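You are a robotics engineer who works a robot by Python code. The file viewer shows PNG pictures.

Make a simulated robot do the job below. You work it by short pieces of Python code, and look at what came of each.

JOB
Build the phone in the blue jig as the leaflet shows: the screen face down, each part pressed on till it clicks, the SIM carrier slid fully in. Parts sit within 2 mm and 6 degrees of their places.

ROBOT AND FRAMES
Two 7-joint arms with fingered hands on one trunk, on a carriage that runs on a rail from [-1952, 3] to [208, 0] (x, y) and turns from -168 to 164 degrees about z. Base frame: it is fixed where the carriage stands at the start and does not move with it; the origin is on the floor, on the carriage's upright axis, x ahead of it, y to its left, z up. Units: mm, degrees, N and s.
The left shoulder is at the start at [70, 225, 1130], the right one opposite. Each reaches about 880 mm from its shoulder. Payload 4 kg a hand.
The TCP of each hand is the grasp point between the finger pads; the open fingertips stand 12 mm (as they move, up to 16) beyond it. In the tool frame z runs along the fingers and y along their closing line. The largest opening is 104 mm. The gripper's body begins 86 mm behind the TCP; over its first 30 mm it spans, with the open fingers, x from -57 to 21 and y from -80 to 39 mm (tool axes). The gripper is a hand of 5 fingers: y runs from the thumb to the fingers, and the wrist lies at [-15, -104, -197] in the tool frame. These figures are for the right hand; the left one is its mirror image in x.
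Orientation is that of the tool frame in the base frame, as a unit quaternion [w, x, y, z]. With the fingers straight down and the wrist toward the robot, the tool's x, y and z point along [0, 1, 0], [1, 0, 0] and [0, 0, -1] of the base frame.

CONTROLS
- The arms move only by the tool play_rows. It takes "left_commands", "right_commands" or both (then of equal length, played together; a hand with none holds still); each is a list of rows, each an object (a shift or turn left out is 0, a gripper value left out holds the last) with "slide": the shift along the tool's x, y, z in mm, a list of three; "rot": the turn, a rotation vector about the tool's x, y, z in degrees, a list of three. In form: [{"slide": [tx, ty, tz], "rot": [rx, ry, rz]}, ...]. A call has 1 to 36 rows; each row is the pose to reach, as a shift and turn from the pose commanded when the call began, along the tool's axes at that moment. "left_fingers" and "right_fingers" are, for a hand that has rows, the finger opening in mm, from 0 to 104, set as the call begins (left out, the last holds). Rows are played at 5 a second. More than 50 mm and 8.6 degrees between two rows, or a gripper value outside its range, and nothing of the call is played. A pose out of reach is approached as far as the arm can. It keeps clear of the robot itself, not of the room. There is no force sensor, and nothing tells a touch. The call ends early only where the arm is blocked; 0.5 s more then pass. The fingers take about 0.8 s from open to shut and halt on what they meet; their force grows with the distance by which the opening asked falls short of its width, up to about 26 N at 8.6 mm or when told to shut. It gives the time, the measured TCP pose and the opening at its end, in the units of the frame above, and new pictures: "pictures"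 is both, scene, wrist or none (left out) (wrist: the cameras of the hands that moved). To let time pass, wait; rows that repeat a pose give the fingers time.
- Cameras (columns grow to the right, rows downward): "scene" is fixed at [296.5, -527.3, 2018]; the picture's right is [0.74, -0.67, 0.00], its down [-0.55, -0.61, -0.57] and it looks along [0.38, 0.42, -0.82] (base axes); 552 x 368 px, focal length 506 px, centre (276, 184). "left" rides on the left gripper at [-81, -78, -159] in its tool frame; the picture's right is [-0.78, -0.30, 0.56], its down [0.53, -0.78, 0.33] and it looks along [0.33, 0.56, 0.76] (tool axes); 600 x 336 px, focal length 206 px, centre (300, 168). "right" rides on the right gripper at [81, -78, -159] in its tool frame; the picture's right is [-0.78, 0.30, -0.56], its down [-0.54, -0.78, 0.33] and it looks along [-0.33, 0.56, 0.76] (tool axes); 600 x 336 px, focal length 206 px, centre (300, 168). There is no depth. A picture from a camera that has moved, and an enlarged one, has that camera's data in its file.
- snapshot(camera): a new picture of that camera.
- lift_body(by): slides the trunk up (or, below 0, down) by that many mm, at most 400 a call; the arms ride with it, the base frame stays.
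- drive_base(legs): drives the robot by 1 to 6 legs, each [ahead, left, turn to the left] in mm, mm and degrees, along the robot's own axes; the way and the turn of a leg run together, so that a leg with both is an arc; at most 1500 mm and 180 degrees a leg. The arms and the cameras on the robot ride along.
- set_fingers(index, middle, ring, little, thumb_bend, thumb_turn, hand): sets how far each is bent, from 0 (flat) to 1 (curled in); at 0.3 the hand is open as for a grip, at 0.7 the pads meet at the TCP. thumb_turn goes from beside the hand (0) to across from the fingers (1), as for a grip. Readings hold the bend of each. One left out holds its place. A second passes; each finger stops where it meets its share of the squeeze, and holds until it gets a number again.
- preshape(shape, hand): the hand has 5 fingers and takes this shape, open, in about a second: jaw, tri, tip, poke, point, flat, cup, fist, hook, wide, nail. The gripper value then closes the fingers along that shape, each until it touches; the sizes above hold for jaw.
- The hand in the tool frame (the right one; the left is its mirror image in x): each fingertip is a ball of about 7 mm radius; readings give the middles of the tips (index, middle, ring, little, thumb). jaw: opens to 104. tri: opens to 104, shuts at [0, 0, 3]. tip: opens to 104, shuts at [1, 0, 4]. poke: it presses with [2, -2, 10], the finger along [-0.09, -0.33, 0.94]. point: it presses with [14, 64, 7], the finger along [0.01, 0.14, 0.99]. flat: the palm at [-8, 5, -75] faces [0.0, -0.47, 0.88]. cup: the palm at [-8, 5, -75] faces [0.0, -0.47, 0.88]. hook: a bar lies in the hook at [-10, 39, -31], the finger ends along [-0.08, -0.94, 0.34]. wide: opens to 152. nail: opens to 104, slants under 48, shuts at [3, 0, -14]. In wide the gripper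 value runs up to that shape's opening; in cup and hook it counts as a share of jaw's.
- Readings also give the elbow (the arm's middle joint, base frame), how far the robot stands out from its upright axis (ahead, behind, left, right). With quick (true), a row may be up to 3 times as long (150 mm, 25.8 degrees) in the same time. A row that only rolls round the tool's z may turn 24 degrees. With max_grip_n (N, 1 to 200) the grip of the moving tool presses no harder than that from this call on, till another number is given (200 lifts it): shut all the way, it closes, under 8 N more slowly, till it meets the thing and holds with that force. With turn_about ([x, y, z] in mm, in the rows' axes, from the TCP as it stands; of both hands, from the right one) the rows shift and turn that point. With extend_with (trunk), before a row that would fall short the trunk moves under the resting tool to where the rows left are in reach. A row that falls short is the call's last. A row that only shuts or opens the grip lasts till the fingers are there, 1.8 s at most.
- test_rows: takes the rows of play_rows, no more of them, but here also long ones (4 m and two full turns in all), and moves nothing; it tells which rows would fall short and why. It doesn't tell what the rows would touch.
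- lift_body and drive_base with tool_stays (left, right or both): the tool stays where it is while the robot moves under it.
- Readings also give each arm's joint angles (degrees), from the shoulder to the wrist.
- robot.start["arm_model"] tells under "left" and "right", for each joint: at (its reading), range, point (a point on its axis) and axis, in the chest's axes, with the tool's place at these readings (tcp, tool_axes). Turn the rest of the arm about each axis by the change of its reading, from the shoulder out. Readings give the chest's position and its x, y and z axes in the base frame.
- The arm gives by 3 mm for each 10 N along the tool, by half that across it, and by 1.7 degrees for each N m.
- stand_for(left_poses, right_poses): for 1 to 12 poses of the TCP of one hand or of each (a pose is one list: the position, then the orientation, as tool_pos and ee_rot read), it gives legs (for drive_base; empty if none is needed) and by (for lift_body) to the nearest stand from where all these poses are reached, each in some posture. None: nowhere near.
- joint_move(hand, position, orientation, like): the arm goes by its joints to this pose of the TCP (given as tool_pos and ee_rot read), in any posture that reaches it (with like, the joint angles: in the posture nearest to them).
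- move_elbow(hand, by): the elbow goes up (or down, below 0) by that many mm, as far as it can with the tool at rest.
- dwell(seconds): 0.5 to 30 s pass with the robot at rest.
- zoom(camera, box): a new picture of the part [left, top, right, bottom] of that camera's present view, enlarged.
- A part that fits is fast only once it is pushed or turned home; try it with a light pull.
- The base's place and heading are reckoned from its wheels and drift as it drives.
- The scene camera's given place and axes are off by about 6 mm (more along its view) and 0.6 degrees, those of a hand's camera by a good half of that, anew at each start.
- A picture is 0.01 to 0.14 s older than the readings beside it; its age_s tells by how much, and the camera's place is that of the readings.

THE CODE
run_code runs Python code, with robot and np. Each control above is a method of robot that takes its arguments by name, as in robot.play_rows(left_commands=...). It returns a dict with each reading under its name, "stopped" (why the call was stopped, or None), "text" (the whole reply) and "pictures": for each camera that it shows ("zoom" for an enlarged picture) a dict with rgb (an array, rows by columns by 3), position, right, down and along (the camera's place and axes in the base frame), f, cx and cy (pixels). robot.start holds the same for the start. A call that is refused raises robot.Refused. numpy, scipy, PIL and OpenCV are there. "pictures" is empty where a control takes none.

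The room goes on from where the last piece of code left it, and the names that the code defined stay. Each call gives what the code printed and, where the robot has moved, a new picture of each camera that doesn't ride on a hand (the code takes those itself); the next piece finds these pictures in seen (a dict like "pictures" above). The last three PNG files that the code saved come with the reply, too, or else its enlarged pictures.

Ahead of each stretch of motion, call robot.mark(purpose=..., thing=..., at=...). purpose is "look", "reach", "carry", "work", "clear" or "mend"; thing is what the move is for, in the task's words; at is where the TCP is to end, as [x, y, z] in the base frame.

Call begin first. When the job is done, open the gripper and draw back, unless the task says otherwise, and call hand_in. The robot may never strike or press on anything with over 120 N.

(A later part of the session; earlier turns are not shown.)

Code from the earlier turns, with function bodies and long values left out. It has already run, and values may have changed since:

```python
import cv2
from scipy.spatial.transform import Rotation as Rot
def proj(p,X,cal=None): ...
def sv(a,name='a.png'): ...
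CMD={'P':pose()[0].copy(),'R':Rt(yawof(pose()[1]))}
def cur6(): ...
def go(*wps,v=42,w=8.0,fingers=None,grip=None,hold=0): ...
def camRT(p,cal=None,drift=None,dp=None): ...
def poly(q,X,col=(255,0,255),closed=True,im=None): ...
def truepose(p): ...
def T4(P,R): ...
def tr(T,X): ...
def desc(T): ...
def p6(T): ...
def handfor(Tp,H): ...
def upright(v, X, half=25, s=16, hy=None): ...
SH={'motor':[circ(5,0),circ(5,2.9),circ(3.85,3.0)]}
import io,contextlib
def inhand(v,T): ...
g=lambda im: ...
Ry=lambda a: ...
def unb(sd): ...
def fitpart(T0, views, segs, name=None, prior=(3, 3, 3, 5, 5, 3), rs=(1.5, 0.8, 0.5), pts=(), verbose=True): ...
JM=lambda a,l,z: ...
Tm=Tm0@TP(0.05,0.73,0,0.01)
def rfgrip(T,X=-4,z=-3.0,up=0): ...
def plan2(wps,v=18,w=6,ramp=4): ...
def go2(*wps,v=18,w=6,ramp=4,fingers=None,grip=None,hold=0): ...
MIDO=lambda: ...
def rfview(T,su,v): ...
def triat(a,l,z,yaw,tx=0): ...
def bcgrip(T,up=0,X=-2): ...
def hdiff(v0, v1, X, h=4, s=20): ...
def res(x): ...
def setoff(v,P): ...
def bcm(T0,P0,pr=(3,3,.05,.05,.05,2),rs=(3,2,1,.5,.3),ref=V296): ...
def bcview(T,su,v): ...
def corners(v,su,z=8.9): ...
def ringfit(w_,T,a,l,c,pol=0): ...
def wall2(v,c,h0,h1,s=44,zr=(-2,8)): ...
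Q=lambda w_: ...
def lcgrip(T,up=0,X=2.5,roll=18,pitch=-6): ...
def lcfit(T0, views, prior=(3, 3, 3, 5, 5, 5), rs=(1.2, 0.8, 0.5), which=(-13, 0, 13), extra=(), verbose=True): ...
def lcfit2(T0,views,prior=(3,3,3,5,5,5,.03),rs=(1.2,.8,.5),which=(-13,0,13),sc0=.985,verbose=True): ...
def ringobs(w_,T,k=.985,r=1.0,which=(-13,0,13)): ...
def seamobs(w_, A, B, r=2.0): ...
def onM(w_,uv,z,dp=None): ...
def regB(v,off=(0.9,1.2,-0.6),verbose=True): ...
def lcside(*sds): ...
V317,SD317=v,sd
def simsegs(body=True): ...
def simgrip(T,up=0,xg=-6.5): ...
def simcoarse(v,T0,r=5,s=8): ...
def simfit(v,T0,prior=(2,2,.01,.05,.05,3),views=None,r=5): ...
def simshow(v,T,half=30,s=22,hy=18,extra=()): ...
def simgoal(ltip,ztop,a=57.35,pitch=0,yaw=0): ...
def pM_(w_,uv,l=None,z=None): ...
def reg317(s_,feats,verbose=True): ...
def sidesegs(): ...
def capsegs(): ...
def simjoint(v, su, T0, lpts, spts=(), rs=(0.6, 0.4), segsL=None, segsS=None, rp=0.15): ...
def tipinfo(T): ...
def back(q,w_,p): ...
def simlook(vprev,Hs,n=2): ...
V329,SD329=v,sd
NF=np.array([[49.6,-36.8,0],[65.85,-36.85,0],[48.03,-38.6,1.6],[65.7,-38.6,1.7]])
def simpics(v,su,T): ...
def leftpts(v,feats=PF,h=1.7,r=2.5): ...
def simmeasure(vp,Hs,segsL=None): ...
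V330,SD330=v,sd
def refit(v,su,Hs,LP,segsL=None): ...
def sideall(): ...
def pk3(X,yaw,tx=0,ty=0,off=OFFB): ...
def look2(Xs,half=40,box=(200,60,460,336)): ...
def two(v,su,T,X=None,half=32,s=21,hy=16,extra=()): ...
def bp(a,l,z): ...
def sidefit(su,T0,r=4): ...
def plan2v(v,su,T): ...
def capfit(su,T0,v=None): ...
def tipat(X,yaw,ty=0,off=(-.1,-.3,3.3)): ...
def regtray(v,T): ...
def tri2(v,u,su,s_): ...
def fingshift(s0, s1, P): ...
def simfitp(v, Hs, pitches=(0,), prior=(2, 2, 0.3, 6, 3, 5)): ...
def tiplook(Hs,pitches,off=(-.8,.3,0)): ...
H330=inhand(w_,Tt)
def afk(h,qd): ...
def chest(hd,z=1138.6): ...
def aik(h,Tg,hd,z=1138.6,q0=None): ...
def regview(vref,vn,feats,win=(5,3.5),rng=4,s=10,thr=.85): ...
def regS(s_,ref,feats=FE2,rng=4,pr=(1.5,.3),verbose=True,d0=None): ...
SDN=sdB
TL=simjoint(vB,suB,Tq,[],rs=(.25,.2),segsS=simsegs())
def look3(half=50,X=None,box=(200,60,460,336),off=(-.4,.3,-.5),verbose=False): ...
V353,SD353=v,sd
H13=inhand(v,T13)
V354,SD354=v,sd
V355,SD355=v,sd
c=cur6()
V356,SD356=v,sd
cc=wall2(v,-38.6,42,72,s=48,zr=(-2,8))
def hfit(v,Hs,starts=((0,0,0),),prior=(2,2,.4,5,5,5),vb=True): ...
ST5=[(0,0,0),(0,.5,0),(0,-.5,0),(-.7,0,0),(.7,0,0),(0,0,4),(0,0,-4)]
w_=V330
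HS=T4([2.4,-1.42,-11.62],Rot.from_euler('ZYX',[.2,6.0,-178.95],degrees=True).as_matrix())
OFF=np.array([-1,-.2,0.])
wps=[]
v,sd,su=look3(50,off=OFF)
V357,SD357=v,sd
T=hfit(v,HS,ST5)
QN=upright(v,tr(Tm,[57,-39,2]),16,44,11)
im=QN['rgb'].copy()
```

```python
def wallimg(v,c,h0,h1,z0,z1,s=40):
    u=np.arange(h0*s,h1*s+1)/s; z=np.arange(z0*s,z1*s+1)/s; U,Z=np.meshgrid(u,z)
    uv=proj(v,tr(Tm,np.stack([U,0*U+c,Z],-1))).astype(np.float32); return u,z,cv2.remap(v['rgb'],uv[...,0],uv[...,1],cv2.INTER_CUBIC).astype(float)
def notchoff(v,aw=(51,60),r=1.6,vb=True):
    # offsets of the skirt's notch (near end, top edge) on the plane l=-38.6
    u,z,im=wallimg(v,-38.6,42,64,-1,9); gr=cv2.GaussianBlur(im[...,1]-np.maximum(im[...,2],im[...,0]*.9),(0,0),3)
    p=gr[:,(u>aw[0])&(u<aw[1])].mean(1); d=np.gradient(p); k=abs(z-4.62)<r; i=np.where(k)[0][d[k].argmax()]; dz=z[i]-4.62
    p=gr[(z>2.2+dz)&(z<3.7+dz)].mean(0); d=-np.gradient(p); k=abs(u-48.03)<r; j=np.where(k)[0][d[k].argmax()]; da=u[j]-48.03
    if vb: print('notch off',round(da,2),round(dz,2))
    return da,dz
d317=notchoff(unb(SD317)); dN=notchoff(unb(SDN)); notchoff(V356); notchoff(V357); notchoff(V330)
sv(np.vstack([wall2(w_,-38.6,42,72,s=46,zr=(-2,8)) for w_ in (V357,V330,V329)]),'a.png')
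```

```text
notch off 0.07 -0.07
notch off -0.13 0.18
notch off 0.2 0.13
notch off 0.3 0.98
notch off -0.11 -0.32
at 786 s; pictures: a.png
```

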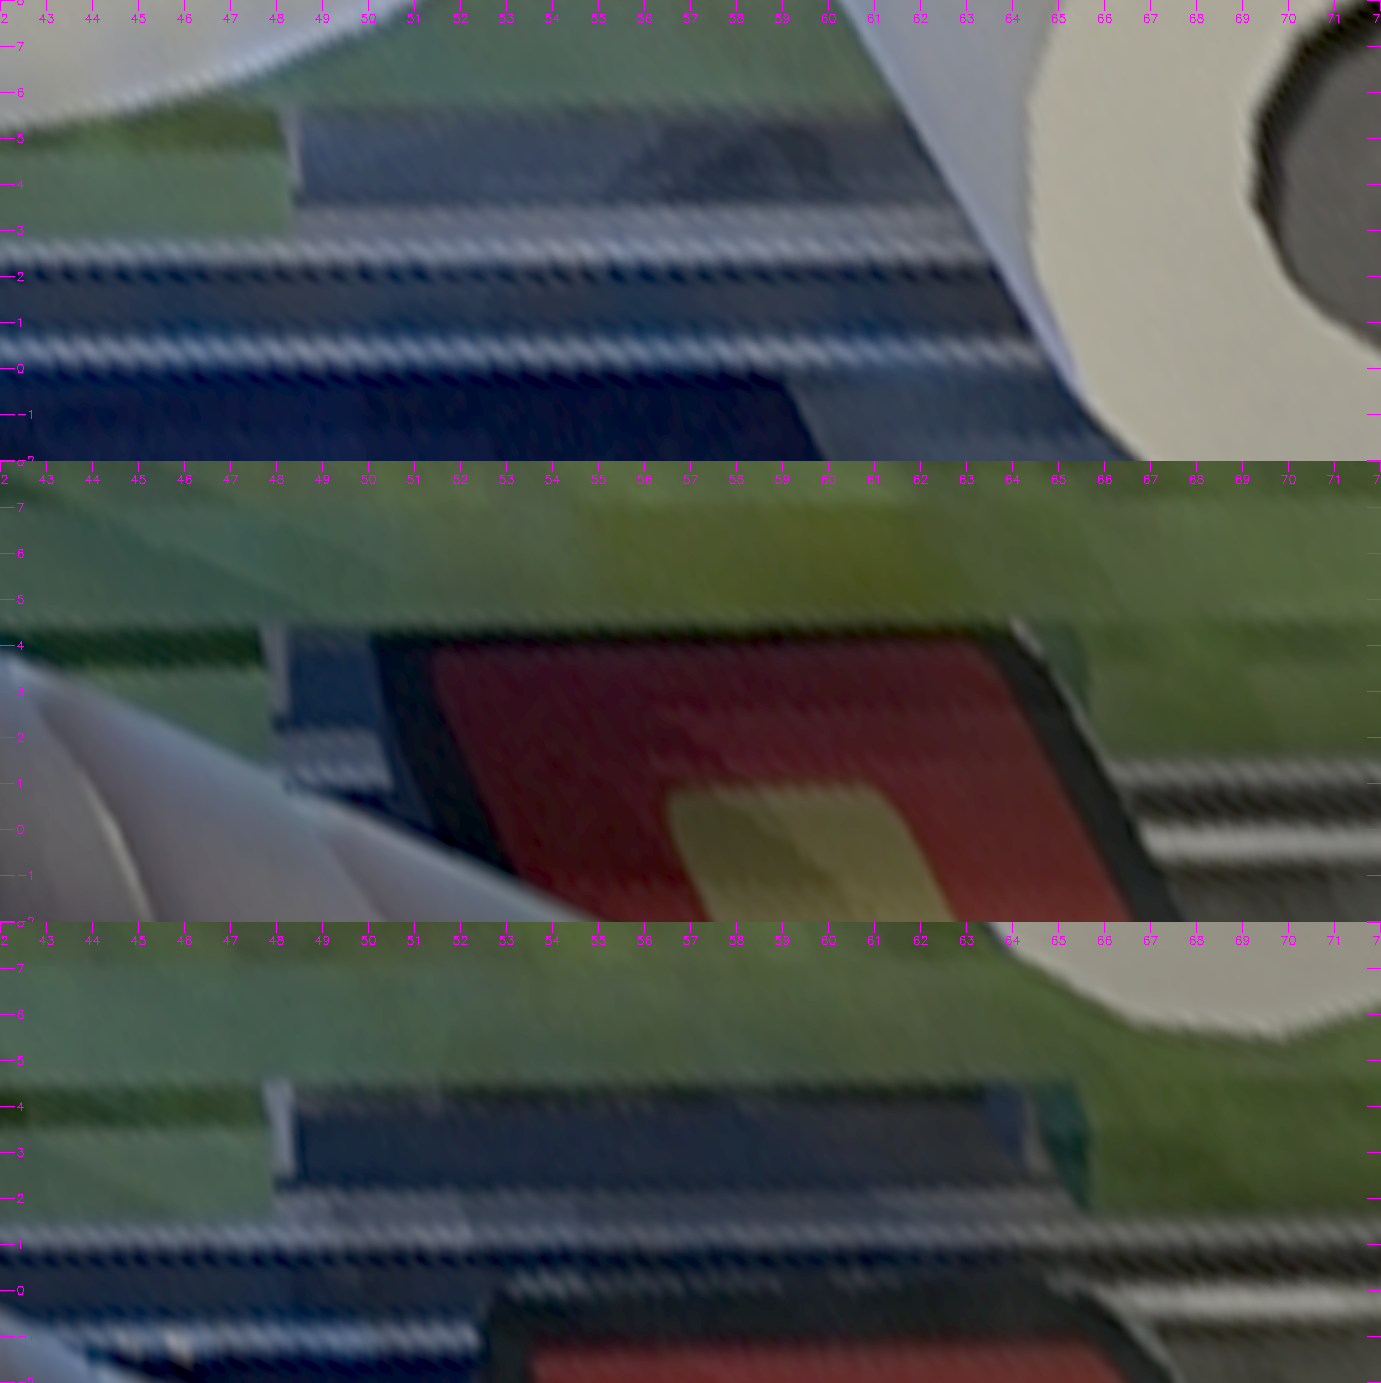

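```python
CAPC=np.array([-12.7,0,-.45]); SFIX=np.r_[Tm[:3,:3]@[.2,0,-.25],0,0,0]
def capblob(su,T,ret=False):
    Xc=tr(T,CAPC); q=upright(su,Xc,9,30,5.5); im=cv2.GaussianBlur(q['rgb'].astype(float),(0,0),1.0); f=(im[...,1]-im[...,2]*.6-im[...,0]*.5)
    box=np.array([[x,y,z] for x in(-13.4,-12) for y in(-8.4,8.4) for z in(-1.55,.65)]); hull=cv2.convexHull(np.round(proj(q,tr(T,box))*16).astype(np.int32))
    m=np.zeros(f.shape,np.uint8); cv2.fillConvexPoly(m,hull,255,cv2.LINE_AA,4); m=m/255.
    ch=(im[...,1]-im[...,2])/(im.sum(2)+1)-np.maximum(im[...,0]-im[...,1],0)/(im.sum(2)+1)*2; b=np.clip((ch-.05)/.06,0,1)
    k=cv2.dilate(m,np.ones((25,25))); t=(2*m-k).astype(np.float32); pad=70
    mm=cv2.matchTemplate(np.pad(b,pad).astype(np.float32),t,cv2.TM_CCORR); i,j=np.unravel_index(mm.argmax(),mm.shape)
    ms=np.roll(cv2.dilate(m,np.ones((15,15))),(i-pad,j-pad),(0,1)); w=b*ms; yy,xx=np.mgrid[:f.shape[0],:f.shape[1]]
    d=np.array([(w*xx).sum()/w.sum()-(m*xx).sum()/m.sum(),(w*yy).sum()/w.sum()-(m*yy).sum()/m.sum()])
    uv=back(q,su,proj(q,Xc)+d); print('cap blob',(d/30).round(2),'tmpl',(np.array([j-pad,i-pad])/30).round(2),'area',round(w.sum()/m.sum(),2)); return (uv,q,b) if ret else uv
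def vsegs(v,T):
    out=[]
    for A,B,pol,vi in simsegs():
        A=np.array(A,float); B=np.array(B,float); t=np.linspace(0,1,25); X=A+np.outer(t,B-A); n=np.cross(B-A,[0,0,1]); n/=np.linalg.norm(n); ok=np.ones(25,bool)
        for s_ in(-.45,.45):
            uv=proj(v,tr(T,X+s_*n)); c=v['rgb'][np.clip(uv[:,1].astype(int),0,v['rgb'].shape[0]-1),np.clip(uv[:,0].astype(int),0,v['rgb'].shape[1]-1)].astype(float)
            ok&=~((c[:,2]>c[:,1]*.93)&(c[:,2]>c[:,0]*.75)&(c.sum(1)>95))&~((c[:,1]>c[:,0]*1.15)&(c[:,1]>20))
        ok=ok&np.r_[ok[1:],True]&np.r_[True,ok[:-1]]; best=(0,0); s0=None
        for i,o in enumerate(list(ok)+[False]):
            if o and s0 is None: s0=i
            if not o and s0 is not None:
                if i-s0>best[1]-best[0]: best=(s0,i)
                s0=None
        if (best[1]-best[0]-1)/24*np.linalg.norm(B-A)>1.2: out.append((X[best[0]],X[best[1]-1],pol,vi))
    return out
def meas(v,sd,Hs,starts=ST5,aw=(51,60),edges=True):
    su=unb(sd); su['dp']=su['dp']+SFIX
    da,dz=notchoff(v,aw); v['dp']=v['dp']-np.r_[Tm[:3,:3]@[da-.07,0,dz+.07],0,0,0]
    lp=[(X,proj(v,X)) for X in (tr(Tm,[48.03,-38.6,3]),tr(Tm,[56,-38.6,4.62]))]
    T=hfit(v,Hs,starts,vb=False); sg=vsegs(v,T); T=fitpart(T,[v],sg,None,(2,2,.4,5,5,5),(.4,.3))
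    sp=[(CAPC,capblob(su,T))]
    T=simjoint(v,su,T,lp,sp,rs=(),segsL=sg,segsS=[]); Mi=np.linalg.inv(Tm)@T
    H=inhand(v,T); print('H',desc(H),'w',v['w'],'true-cmd(M)',Tm[:3,:3].T@(truepose(v)[0]-CMD['P']))
    print('M',desc(Mi),'nose top',tr(Mi,[12,0,0]),'bottom z',tr(Mi,[12,7.5,-1.55])[2].round(2),tr(Mi,[12,-7.5,-1.55])[2].round(2),'cap',tr(Mi,[-13.4,0,0]))
    return T,H,su
HS=inhand(v,T)
T,HS,su=meas(v,sd,HS)
sv(two(v,su,T,X=tr(T,[-1,0,2]),half=22,s=30,hy=12),'b.png')
suB2=unb(SDN); capblob(suB2,TL);
```

```text
notch off 0.3 0.98
fitpart [] edges 14 rms 0.48 sd [0.16 0.21 0.37 0.54 0.72 0.42]
cap blob [ 0.   -0.35] tmpl [ 0.   -0.33] area 1.05
joint 14 0 rms 0.58 pts res [ 0.1 -0.1  0.1 -0.1 -0.  -0.1] sd [0.12 0.14 0.13 0.4  0.55 0.29] dp [ 0.26  1.38 -1.54 -0.01 -0.   -0.02]
H [   1.92   -1.65  -11.66   -2.5     6.51 -178.74] w 9.9 true-cmd(M) [-1.27 -0.07 -1.02]
M [ 56.64 -54.99   2.13  92.71  -3.05   0.46] nose top [ 56.07 -43.02   2.77] bottom z 1.28 1.16 cap [ 57.27 -68.36   1.42]
cap blob [ 0.05 -0.18] tmpl [ 0.13 -0.23] area 1.09
at 786 s; pictures: b.png
```

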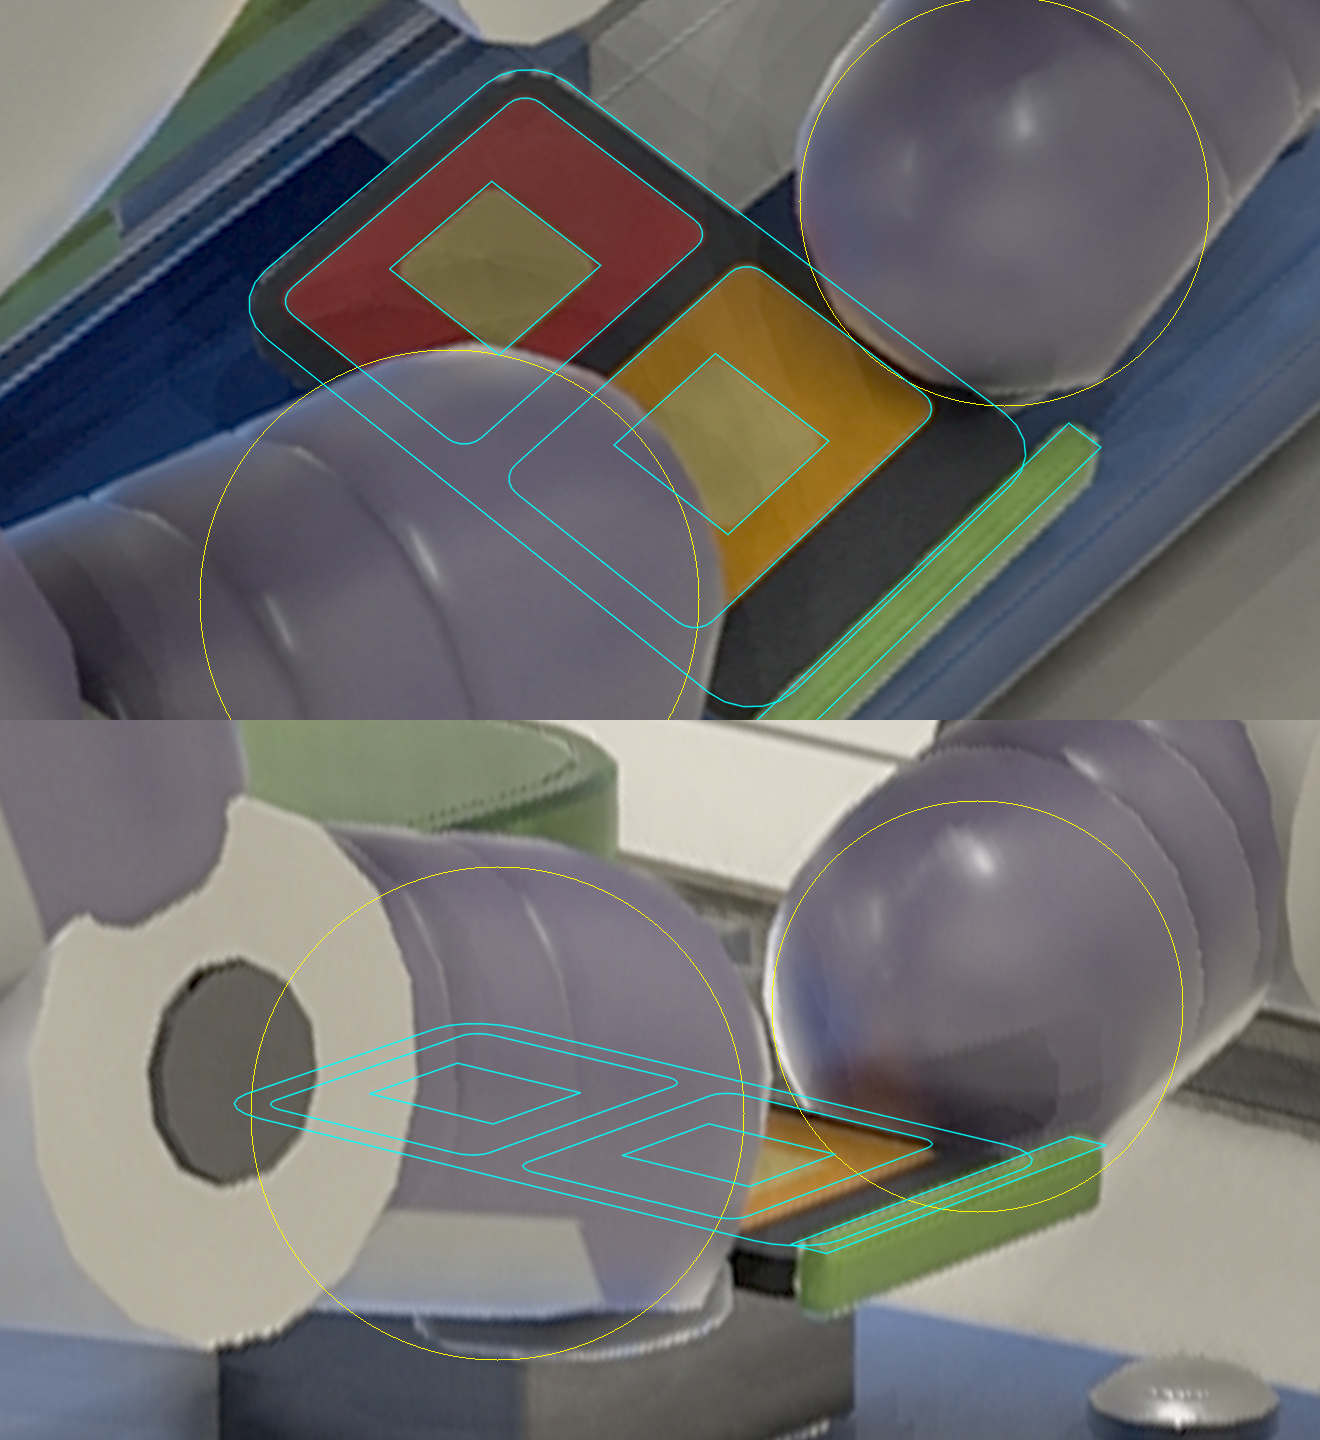

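```python
CAPC=np.array([-12.7,0,-.2])
def capblob(su,T,ret=False):
    Xc=tr(T,CAPC); q=upright(su,Xc,9,30,5.5); im=cv2.GaussianBlur(q['rgb'].astype(float),(0,0),1.0)
    box=np.array([[x,y,z] for x in(-13.4,-12) for y in(-8.4,8.4) for z in(-1.33,.93)]); hull=cv2.convexHull(np.round(proj(q,tr(T,box))*16).astype(np.int32))
    m=np.zeros(im.shape[:2],np.uint8); cv2.fillConvexPoly(m,hull,255,cv2.LINE_AA,4); m=m/255.
    ch=(im[...,1]-im[...,2])/(im.sum(2)+1)-np.maximum(im[...,0]-im[...,1],0)/(im.sum(2)+1)*2; b=np.clip((ch-.05)/.06,0,1)
    k=cv2.dilate(m,np.ones((25,25))); t=(2*m-k).astype(np.float32); pad=70
    mm=cv2.matchTemplate(np.pad(b,pad).astype(np.float32),t,cv2.TM_CCORR); i,j=np.unravel_index(mm.argmax(),mm.shape)
    ms=np.roll(cv2.dilate(m,np.ones((15,15))),(i-pad,j-pad),(0,1)); w=b*ms; yy,xx=np.mgrid[:m.shape[0],:m.shape[1]]
    d=np.array([(w*xx).sum()/w.sum()-(m*xx).sum()/m.sum(),(w*yy).sum()/w.sum()-(m*yy).sum()/m.sum()])
    uv=back(q,su,proj(q,Xc)+d); print('cap blob',(d/30).round(2),'tmpl',(np.array([j-pad,i-pad])/30).round(2),'area',round(w.sum()/m.sum(),2)); return uv
w_=dict(V330); s_=dict(SD330); s_['dp']=s_['dp']-SFIX; Tx,_,sx=meas(w_,s_,H330)
T,HS,su=meas(v,sd,HS)
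o=[]
for s2,T_ in ((sx,Tx),(su,T)):
    q=upright(s2,tr(T_,[-9,0,0]),12,56,5); q['rgb']=g(q['rgb'])
    for x in SH['sim'][:]: poly(q,tr(T_,x),(0,255,255))
    poly(q,tr(T_,np.array(SH['sim'][0])*[1,1,0]+[0,0,-1.55]),(255,0,255)); o.append(q['rgb'])
sv(np.vstack(o),'a.png')
```

```text
notch off -0.11 -0.32
fitpart [] edges 13 rms 0.23 sd [0.15 0.24 0.38 0.48 0.8  0.38]
cap blob [-0.27  0.02] tmpl [-0.3   0.03] area 1.07
joint 13 0 rms 0.37 pts res [ 0.5 -0.   0.1 -0.7 -0.2 -0.4] sd [0.09 0.12 0.11 0.35 0.63 0.27] dp [ 0.34  1.88 -1.4  -0.1   0.13  0.01]
H [  2.56  -1.52  -9.87   0.04  -1.42 178.29] w 10.4 true-cmd(M) [-0.36  6.6   1.19]
M [ 58.06 -48.45   2.77  89.52   0.92  -0.7 ] nose top [ 58.16 -36.45   2.57] bottom z 0.93 1.11 cap [ 57.95 -61.84   2.98]
notch off 0.05 -0.04
fitpart [] edges 14 rms 0.49 sd [0.16 0.21 0.37 0.54 0.72 0.42]
cap blob [-0.05  0.19] tmpl [-0.03  0.2 ] area 1.02
joint 14 0 rms 0.58 pts res [ 0. -0.  0. -0. -0. -0.] sd [0.12 0.14 0.13 0.4  0.56 0.29] dp [ 0.3   1.41 -1.6  -0.01 -0.   -0.03]
H [   2.04   -1.55  -11.46   -2.58    6.68 -178.85] w 9.9 true-cmd(M) [-1.23 -0.05 -1.08]
M [ 56.78 -54.87   1.86  92.78  -3.22   0.36] nose top [ 56.2  -42.9    2.54] bottom z 1.04 0.94 cap [ 57.43 -68.23   1.11]
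at 786 s; pictures: a.png
```

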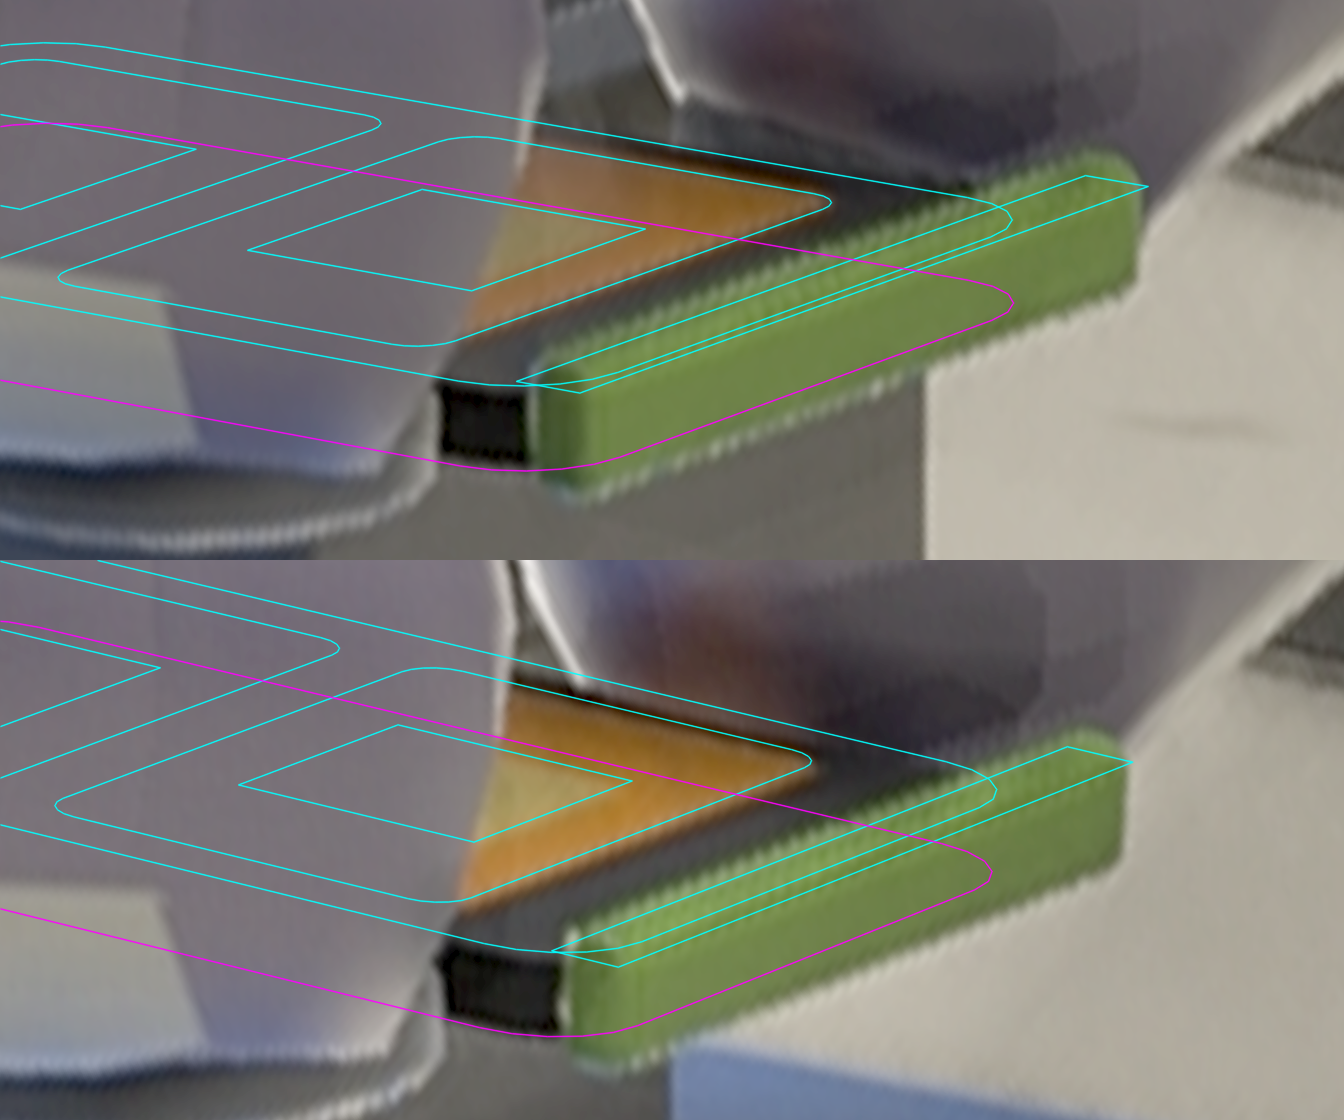

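```python
LOG=[]
def stepto(v,T,Tg,vv=2.5,mid=None,**kw):
    D=Tg@np.linalg.inv(T); Pt,Rt_=truepose(v); Tn=D@T4(Pt,Rt_); g_=p6(T4(CMD['P']+Tn[:3,3]-Pt,D[:3,:3]@CMD['R'])); c=cur6()
    print('cmd step(M)',Tm[:3,:3].T@(g_-c)[:3],(g_-c)[3:])
    if mid is None: return go(list(g_),v=vv,w=3,**kw)
    dM=Tm[:3,:3].T@(g_-c)[:3]; m=g_.copy(); m[:3]=c[:3]+Tm[:3,:3]@(dM*[1,mid,1]); return go(list(m),list(g_),v=vv,w=3,**kw)
def lookm(Hs,starts=ST5,aw=(51,60),off=None):
    global OFFT
    v,sd,su=look3(50,off=OFFT if off is None else off); T,H,su=meas(v,sd,Hs,starts,aw); OFFT=truepose(v)[0]-CMD['P']; LOG.append((v,sd,T,H,CMD['P'].copy())); return v,sd,su,T,H
def showm(v,su,T):
    a=two(v,su,T,X=tr(T,[1,0,2]),half=23,s=30,hy=11); b=wall2(v,-38.6,42,72,s=46,zr=(1,7))[:,:a.shape[1]]; sv(np.vstack([a,b]),'a.png')
OFFT=truepose(v)[0]-CMD['P']
robot.mark(purpose='work',thing='SIM carrier',at=list(handfor(simgoal(-29,3.1),HS)[:3]))
stepto(v,T,simgoal(-39.2,3.4,a=57.2,pitch=-2.2),mid=.5)
v,sd,su,T,HS=lookm(HS); showm(v,su,T)
```

```text
cmd step(M) [0.36 3.4  1.14] [-2.83 -0.41 -1.01]
t 787.3 at [ 951.5 -271.   842.3] err [-2.18  0.68  0.21] rot err [0.01 0.18 0.19] w 9.9
notch off -0.76 0.6
fitpart [] edges 14 rms 0.48 sd [0.17 0.19 0.37 0.53 0.73 0.42]
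cap blob [ 0.06 -0.9 ] tmpl [ 0.1 -0.9] area 1.04
joint 14 0 rms 0.59 pts res [ 0.  -0.3  0.2  0.1 -0.  -0.1] sd [0.11 0.13 0.13 0.42 0.56 0.27] dp [ 0.17  0.51 -1.72 -0.01 -0.   -0.02]
H [   1.82   -1.74  -11.83   -2.4     6.29 -178.74] w 9.9 true-cmd(M) [-0.73 -0.4  -1.1 ]
M [ 57.51 -51.72   3.3   89.81  -1.82   0.18] nose top [ 57.55 -39.72   3.68] bottom z 2.16 2.11 cap [ 57.46 -65.11   2.88]
at 787 s; pictures: scene, a.png
```

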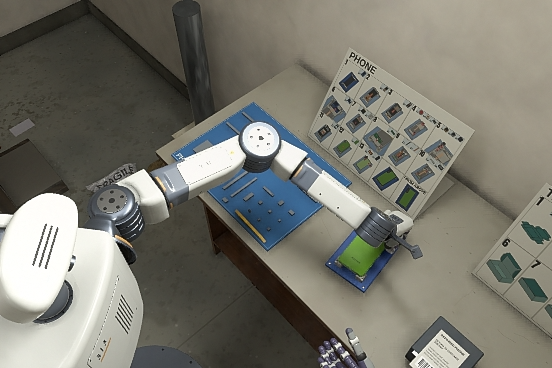

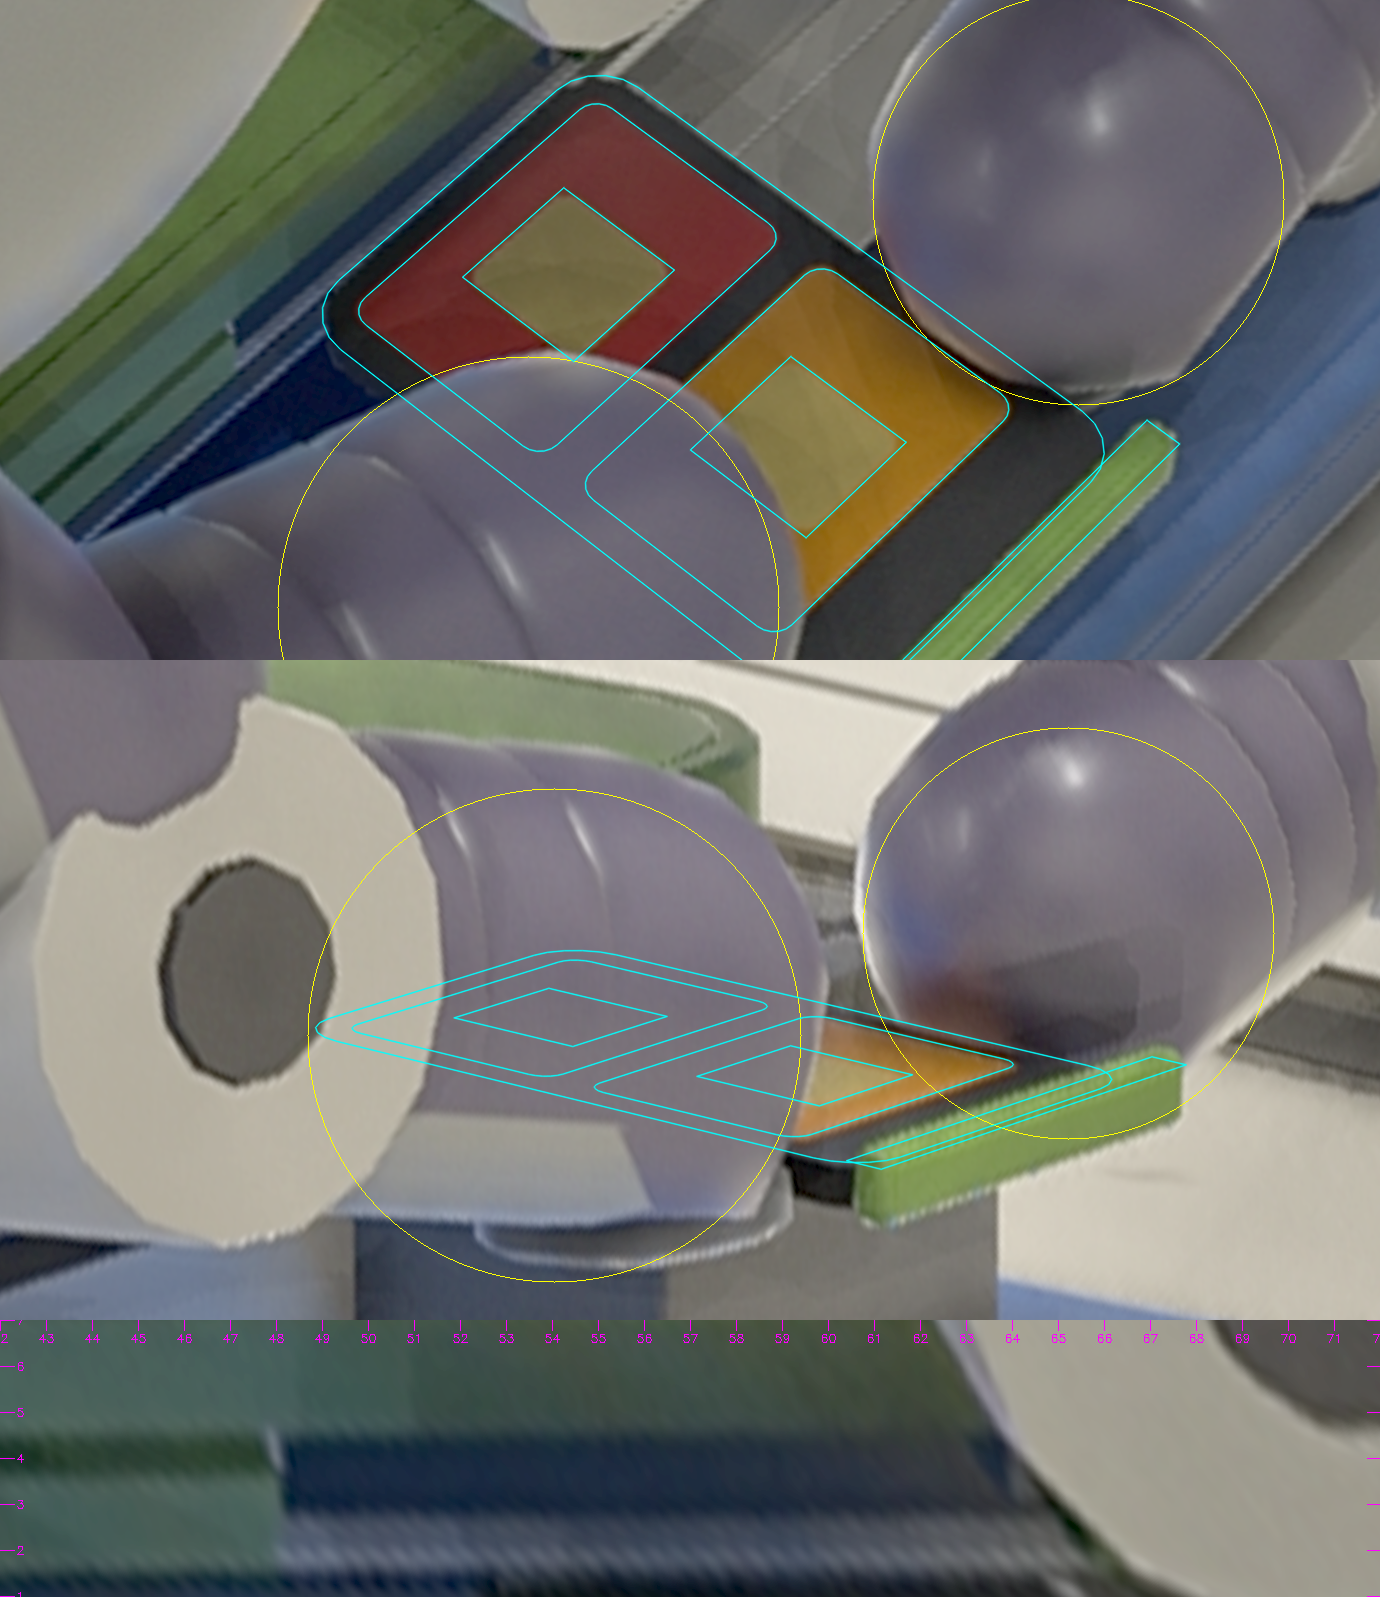

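```python
stepto(v,T,simgoal(-35.6,3.4,a=57.25,pitch=-1.82,yaw=-.19)@T4([0,0,0],Rot.from_euler('x',.18,degrees=True).as_matrix()),vv=1.5)
v,sd,su,T,HS=lookm(HS); showm(v,su,T)
```

```text
cmd step(M) [-0.3   4.12 -0.28] [0. 0. 0.]
t 788.3 at [ 952.7 -268.6  841.7] err [-0.09 -0.96 -0.1 ] rot err [0.01 0.17 0.19] w 9.9
notch off -0.73 0.3
fitpart [] edges 13 rms 0.38 sd [0.18 0.19 0.38 0.62 0.75 0.45]
cap blob [0.12 0.16] tmpl [0.2  0.13] area 1.04
joint 13 0 rms 0.43 pts res [-0.1 -0.3  0.2  0.3  0.  -0.1] sd [0.1  0.12 0.14 0.48 0.62 0.29] dp [ 1.1   0.65 -1.96 -0.01  0.    0.01]
H [   2.35   -1.26  -10.86   -2.38    6.33 -179.28] w 9.9 true-cmd(M) [-0.44 -0.94 -0.43]
M [ 57.99 -47.69   2.69  89.9   -1.73  -0.48] nose top [ 58.01 -35.7    3.05] bottom z 1.44 1.57 cap [ 57.97 -61.09   2.28]
at 788 s; pictures: scene, a.png
```

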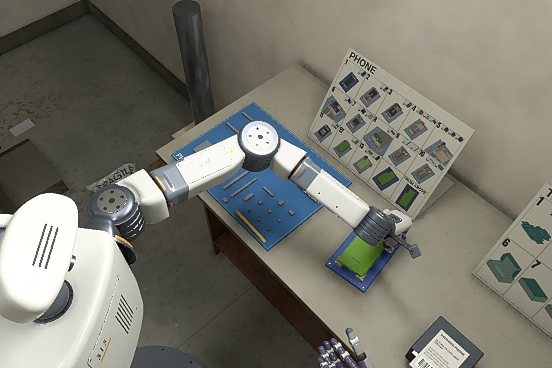

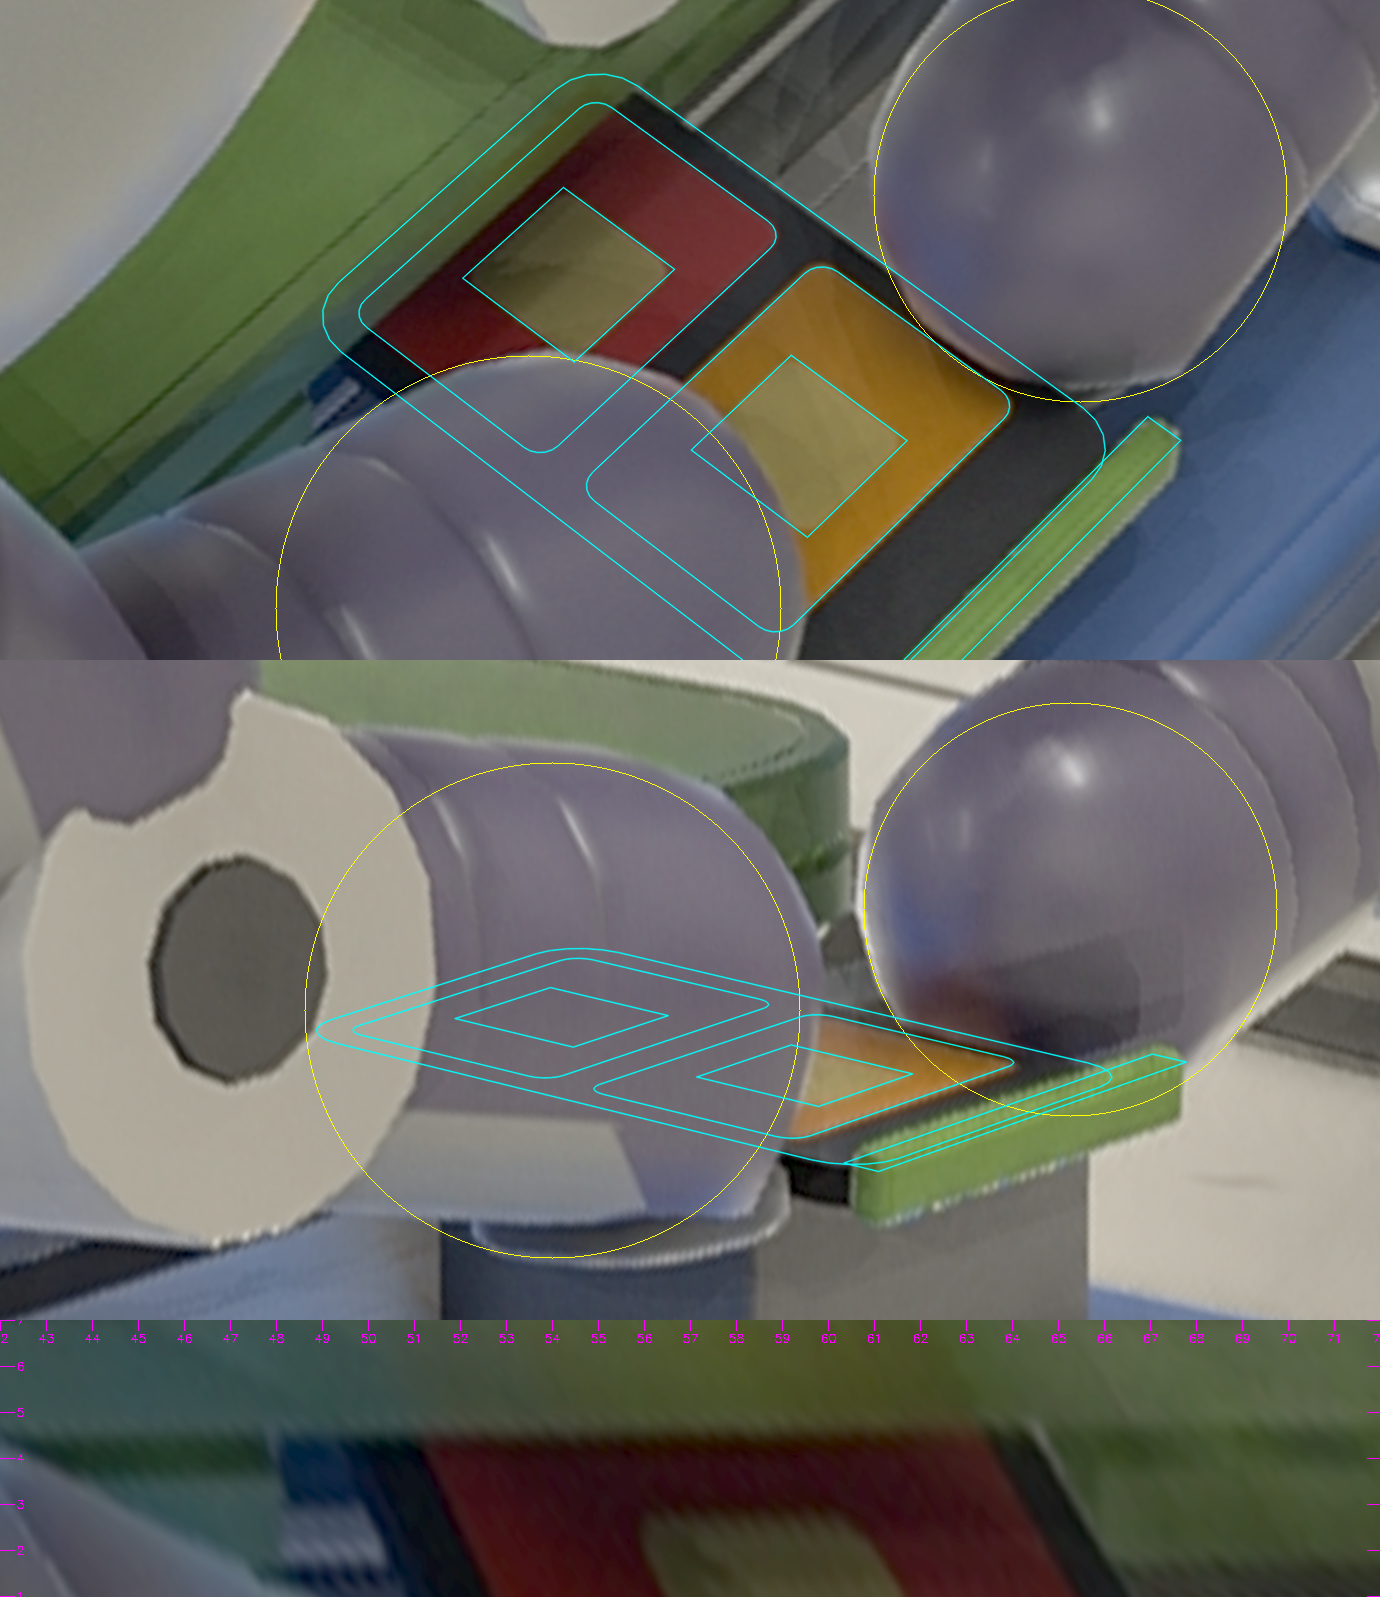

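```python
HREF=T4([1.93,-1.65,-11.65],Rot.from_euler('ZYX',[-2.45,6.4,-178.85],degrees=True).as_matrix()); HS=HREF.copy()
OFFT=Tm[:3,:3]@np.array([0,-.5,-1.2])
c=cur6(); go(list(c+JM(-.85,.5,.2)),v=1)
v,sd,su,T,H=lookm(HS); showm(v,su,T)
```

```text
t 789.0 at [ 950.4 -267.5  842.7] err [-1.48 -0.23  0.69] rot err [0.01 0.17 0.19] w 9.9
notch off 0.39 -0.15
fitpart [] edges 11 rms 0.30 sd [0.18 0.2  0.38 0.71 0.78 0.48]
cap blob [-0.13 -0.04] tmpl [-0.13 -0.07] area 1.06
joint 11 0 rms 0.43 pts res [ 0.3 -0.3  0.1 -0.4 -0.2 -0.4] sd [0.11 0.12 0.15 0.52 0.65 0.3 ] dp [ 2.69  2.23 -3.67 -0.01 -0.   -0.08]
H [   1.58   -1.98  -12.22   -2.21    5.81 -178.5 ] w 9.9 true-cmd(M) [-0.25 -0.37 -1.33]
M [ 56.6  -47.27   3.4   89.68  -1.33   0.5 ] nose top [ 56.66 -35.27   3.67] bottom z 2.19 2.06 cap [ 56.52 -60.67   3.09]
at 789 s; pictures: scene, a.png
```

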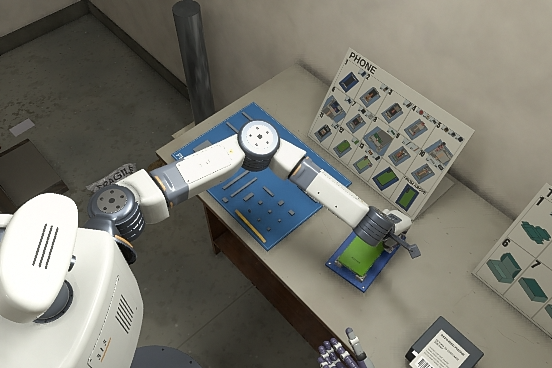

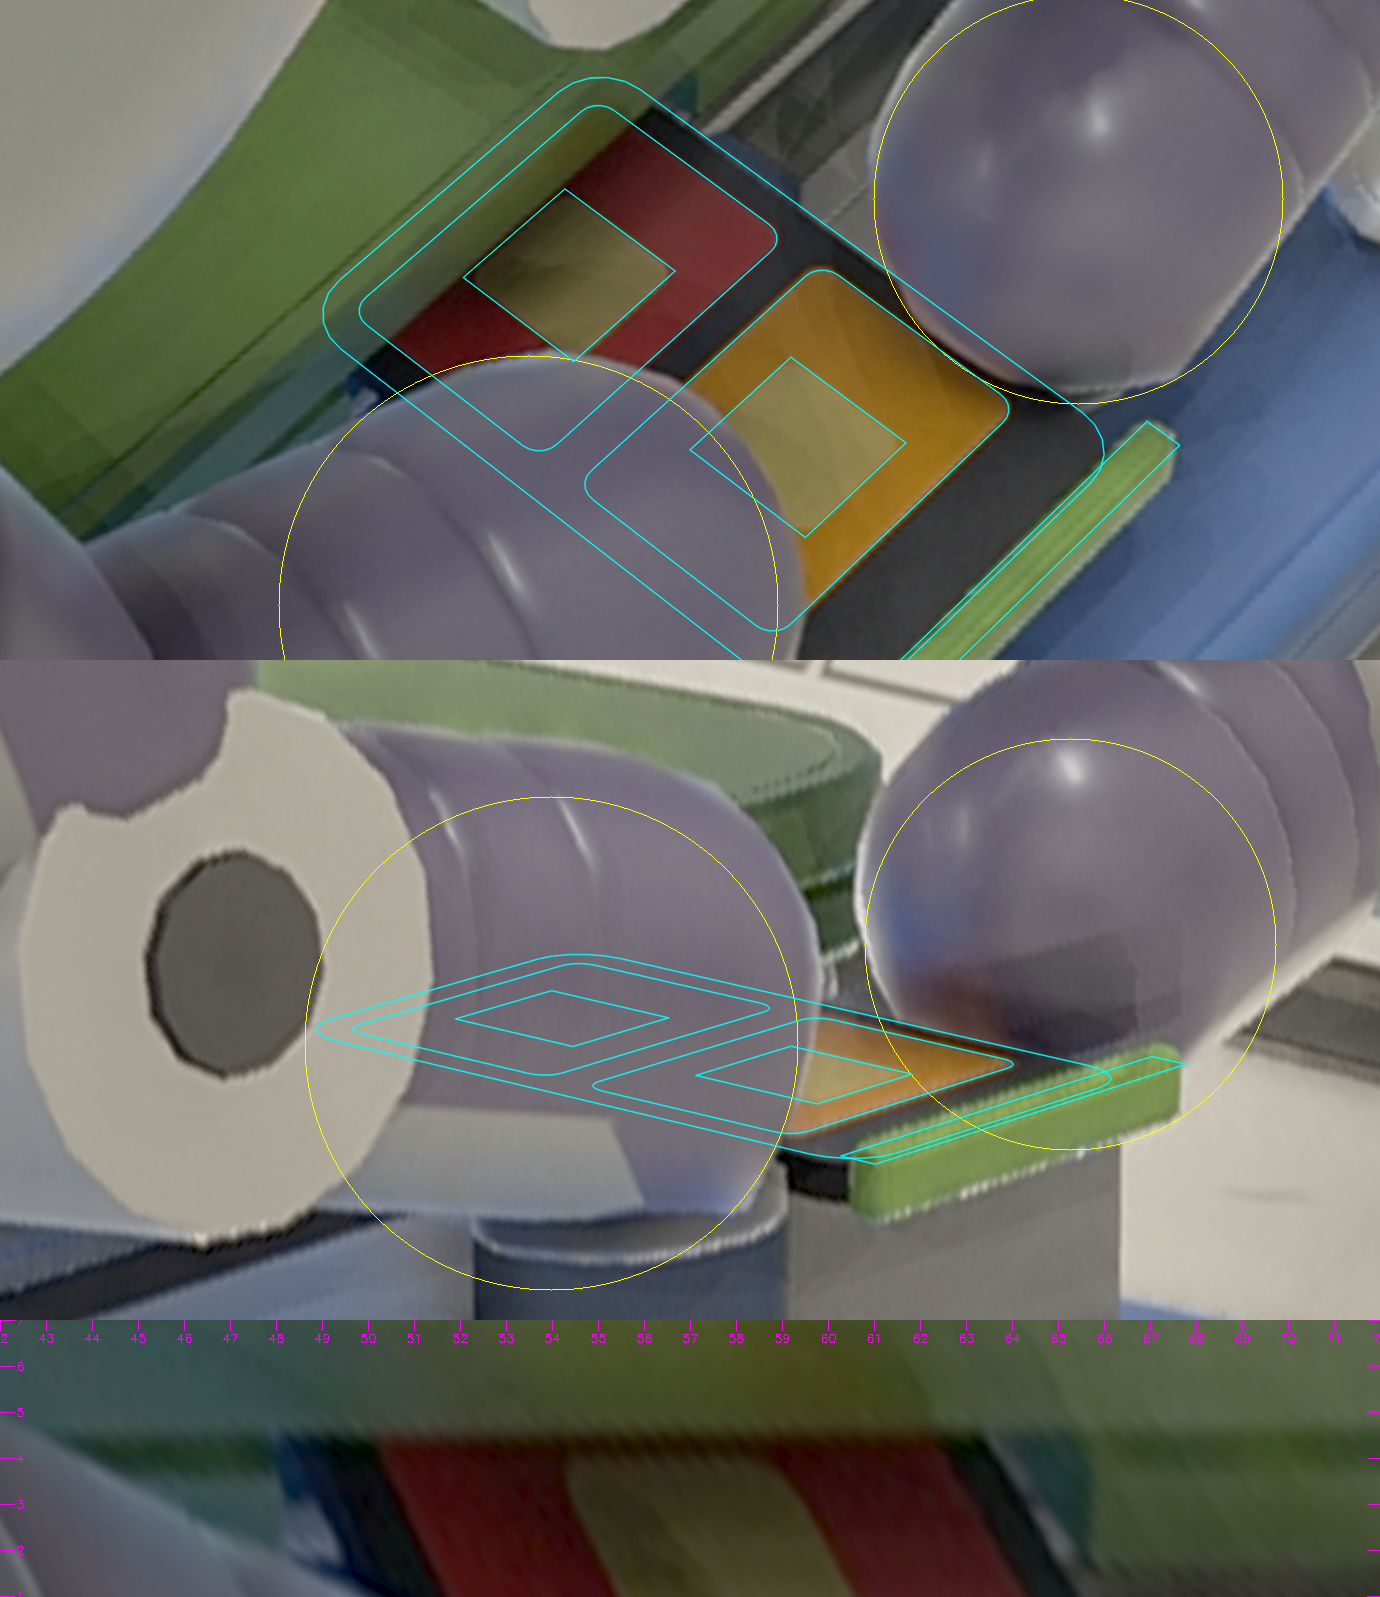

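```python
c=cur6(); go(list(c+JM(.15,.4,-.18)),list(c+JM(.12,2.3,-.15)),v=.7)
v,sd,su,T,H=lookm(HS); showm(v,su,T)
```

```text
t 790.1 at [ 950.9 -266.   843.1] err [-0.77 -1.02  1.25] rot err [0.09 0.26 0.19] w 9.9
notch off 1.59 1.58
fitpart [] edges 10 rms 0.27 sd [0.18 0.2  0.38 0.73 1.   0.49]
cap blob [ 1.45 -2.63] tmpl [ 1.13 -2.33] area 1.03
joint 10 0 rms 1.19 pts res [-1.   0.6 -0.2  1.5  0.7  0.9] sd [0.19 0.23 0.29 1.01 1.07 0.43] dp [-0.53  0.46 -2.17  0.01  0.    0.21]
H [   1.38   -1.08  -11.9    -7.58    5.58 -175.23] w 9.9 true-cmd(M) [-2.6  -1.34 -1.2 ]
M [ 55.23 -46.2    3.08  95.21  -0.98   4.1 ] nose top [ 54.14 -34.25   3.28] bottom z 2.27 1.2 cap [ 56.45 -59.54   2.85]
at 790 s; pictures: scene, a.png
```

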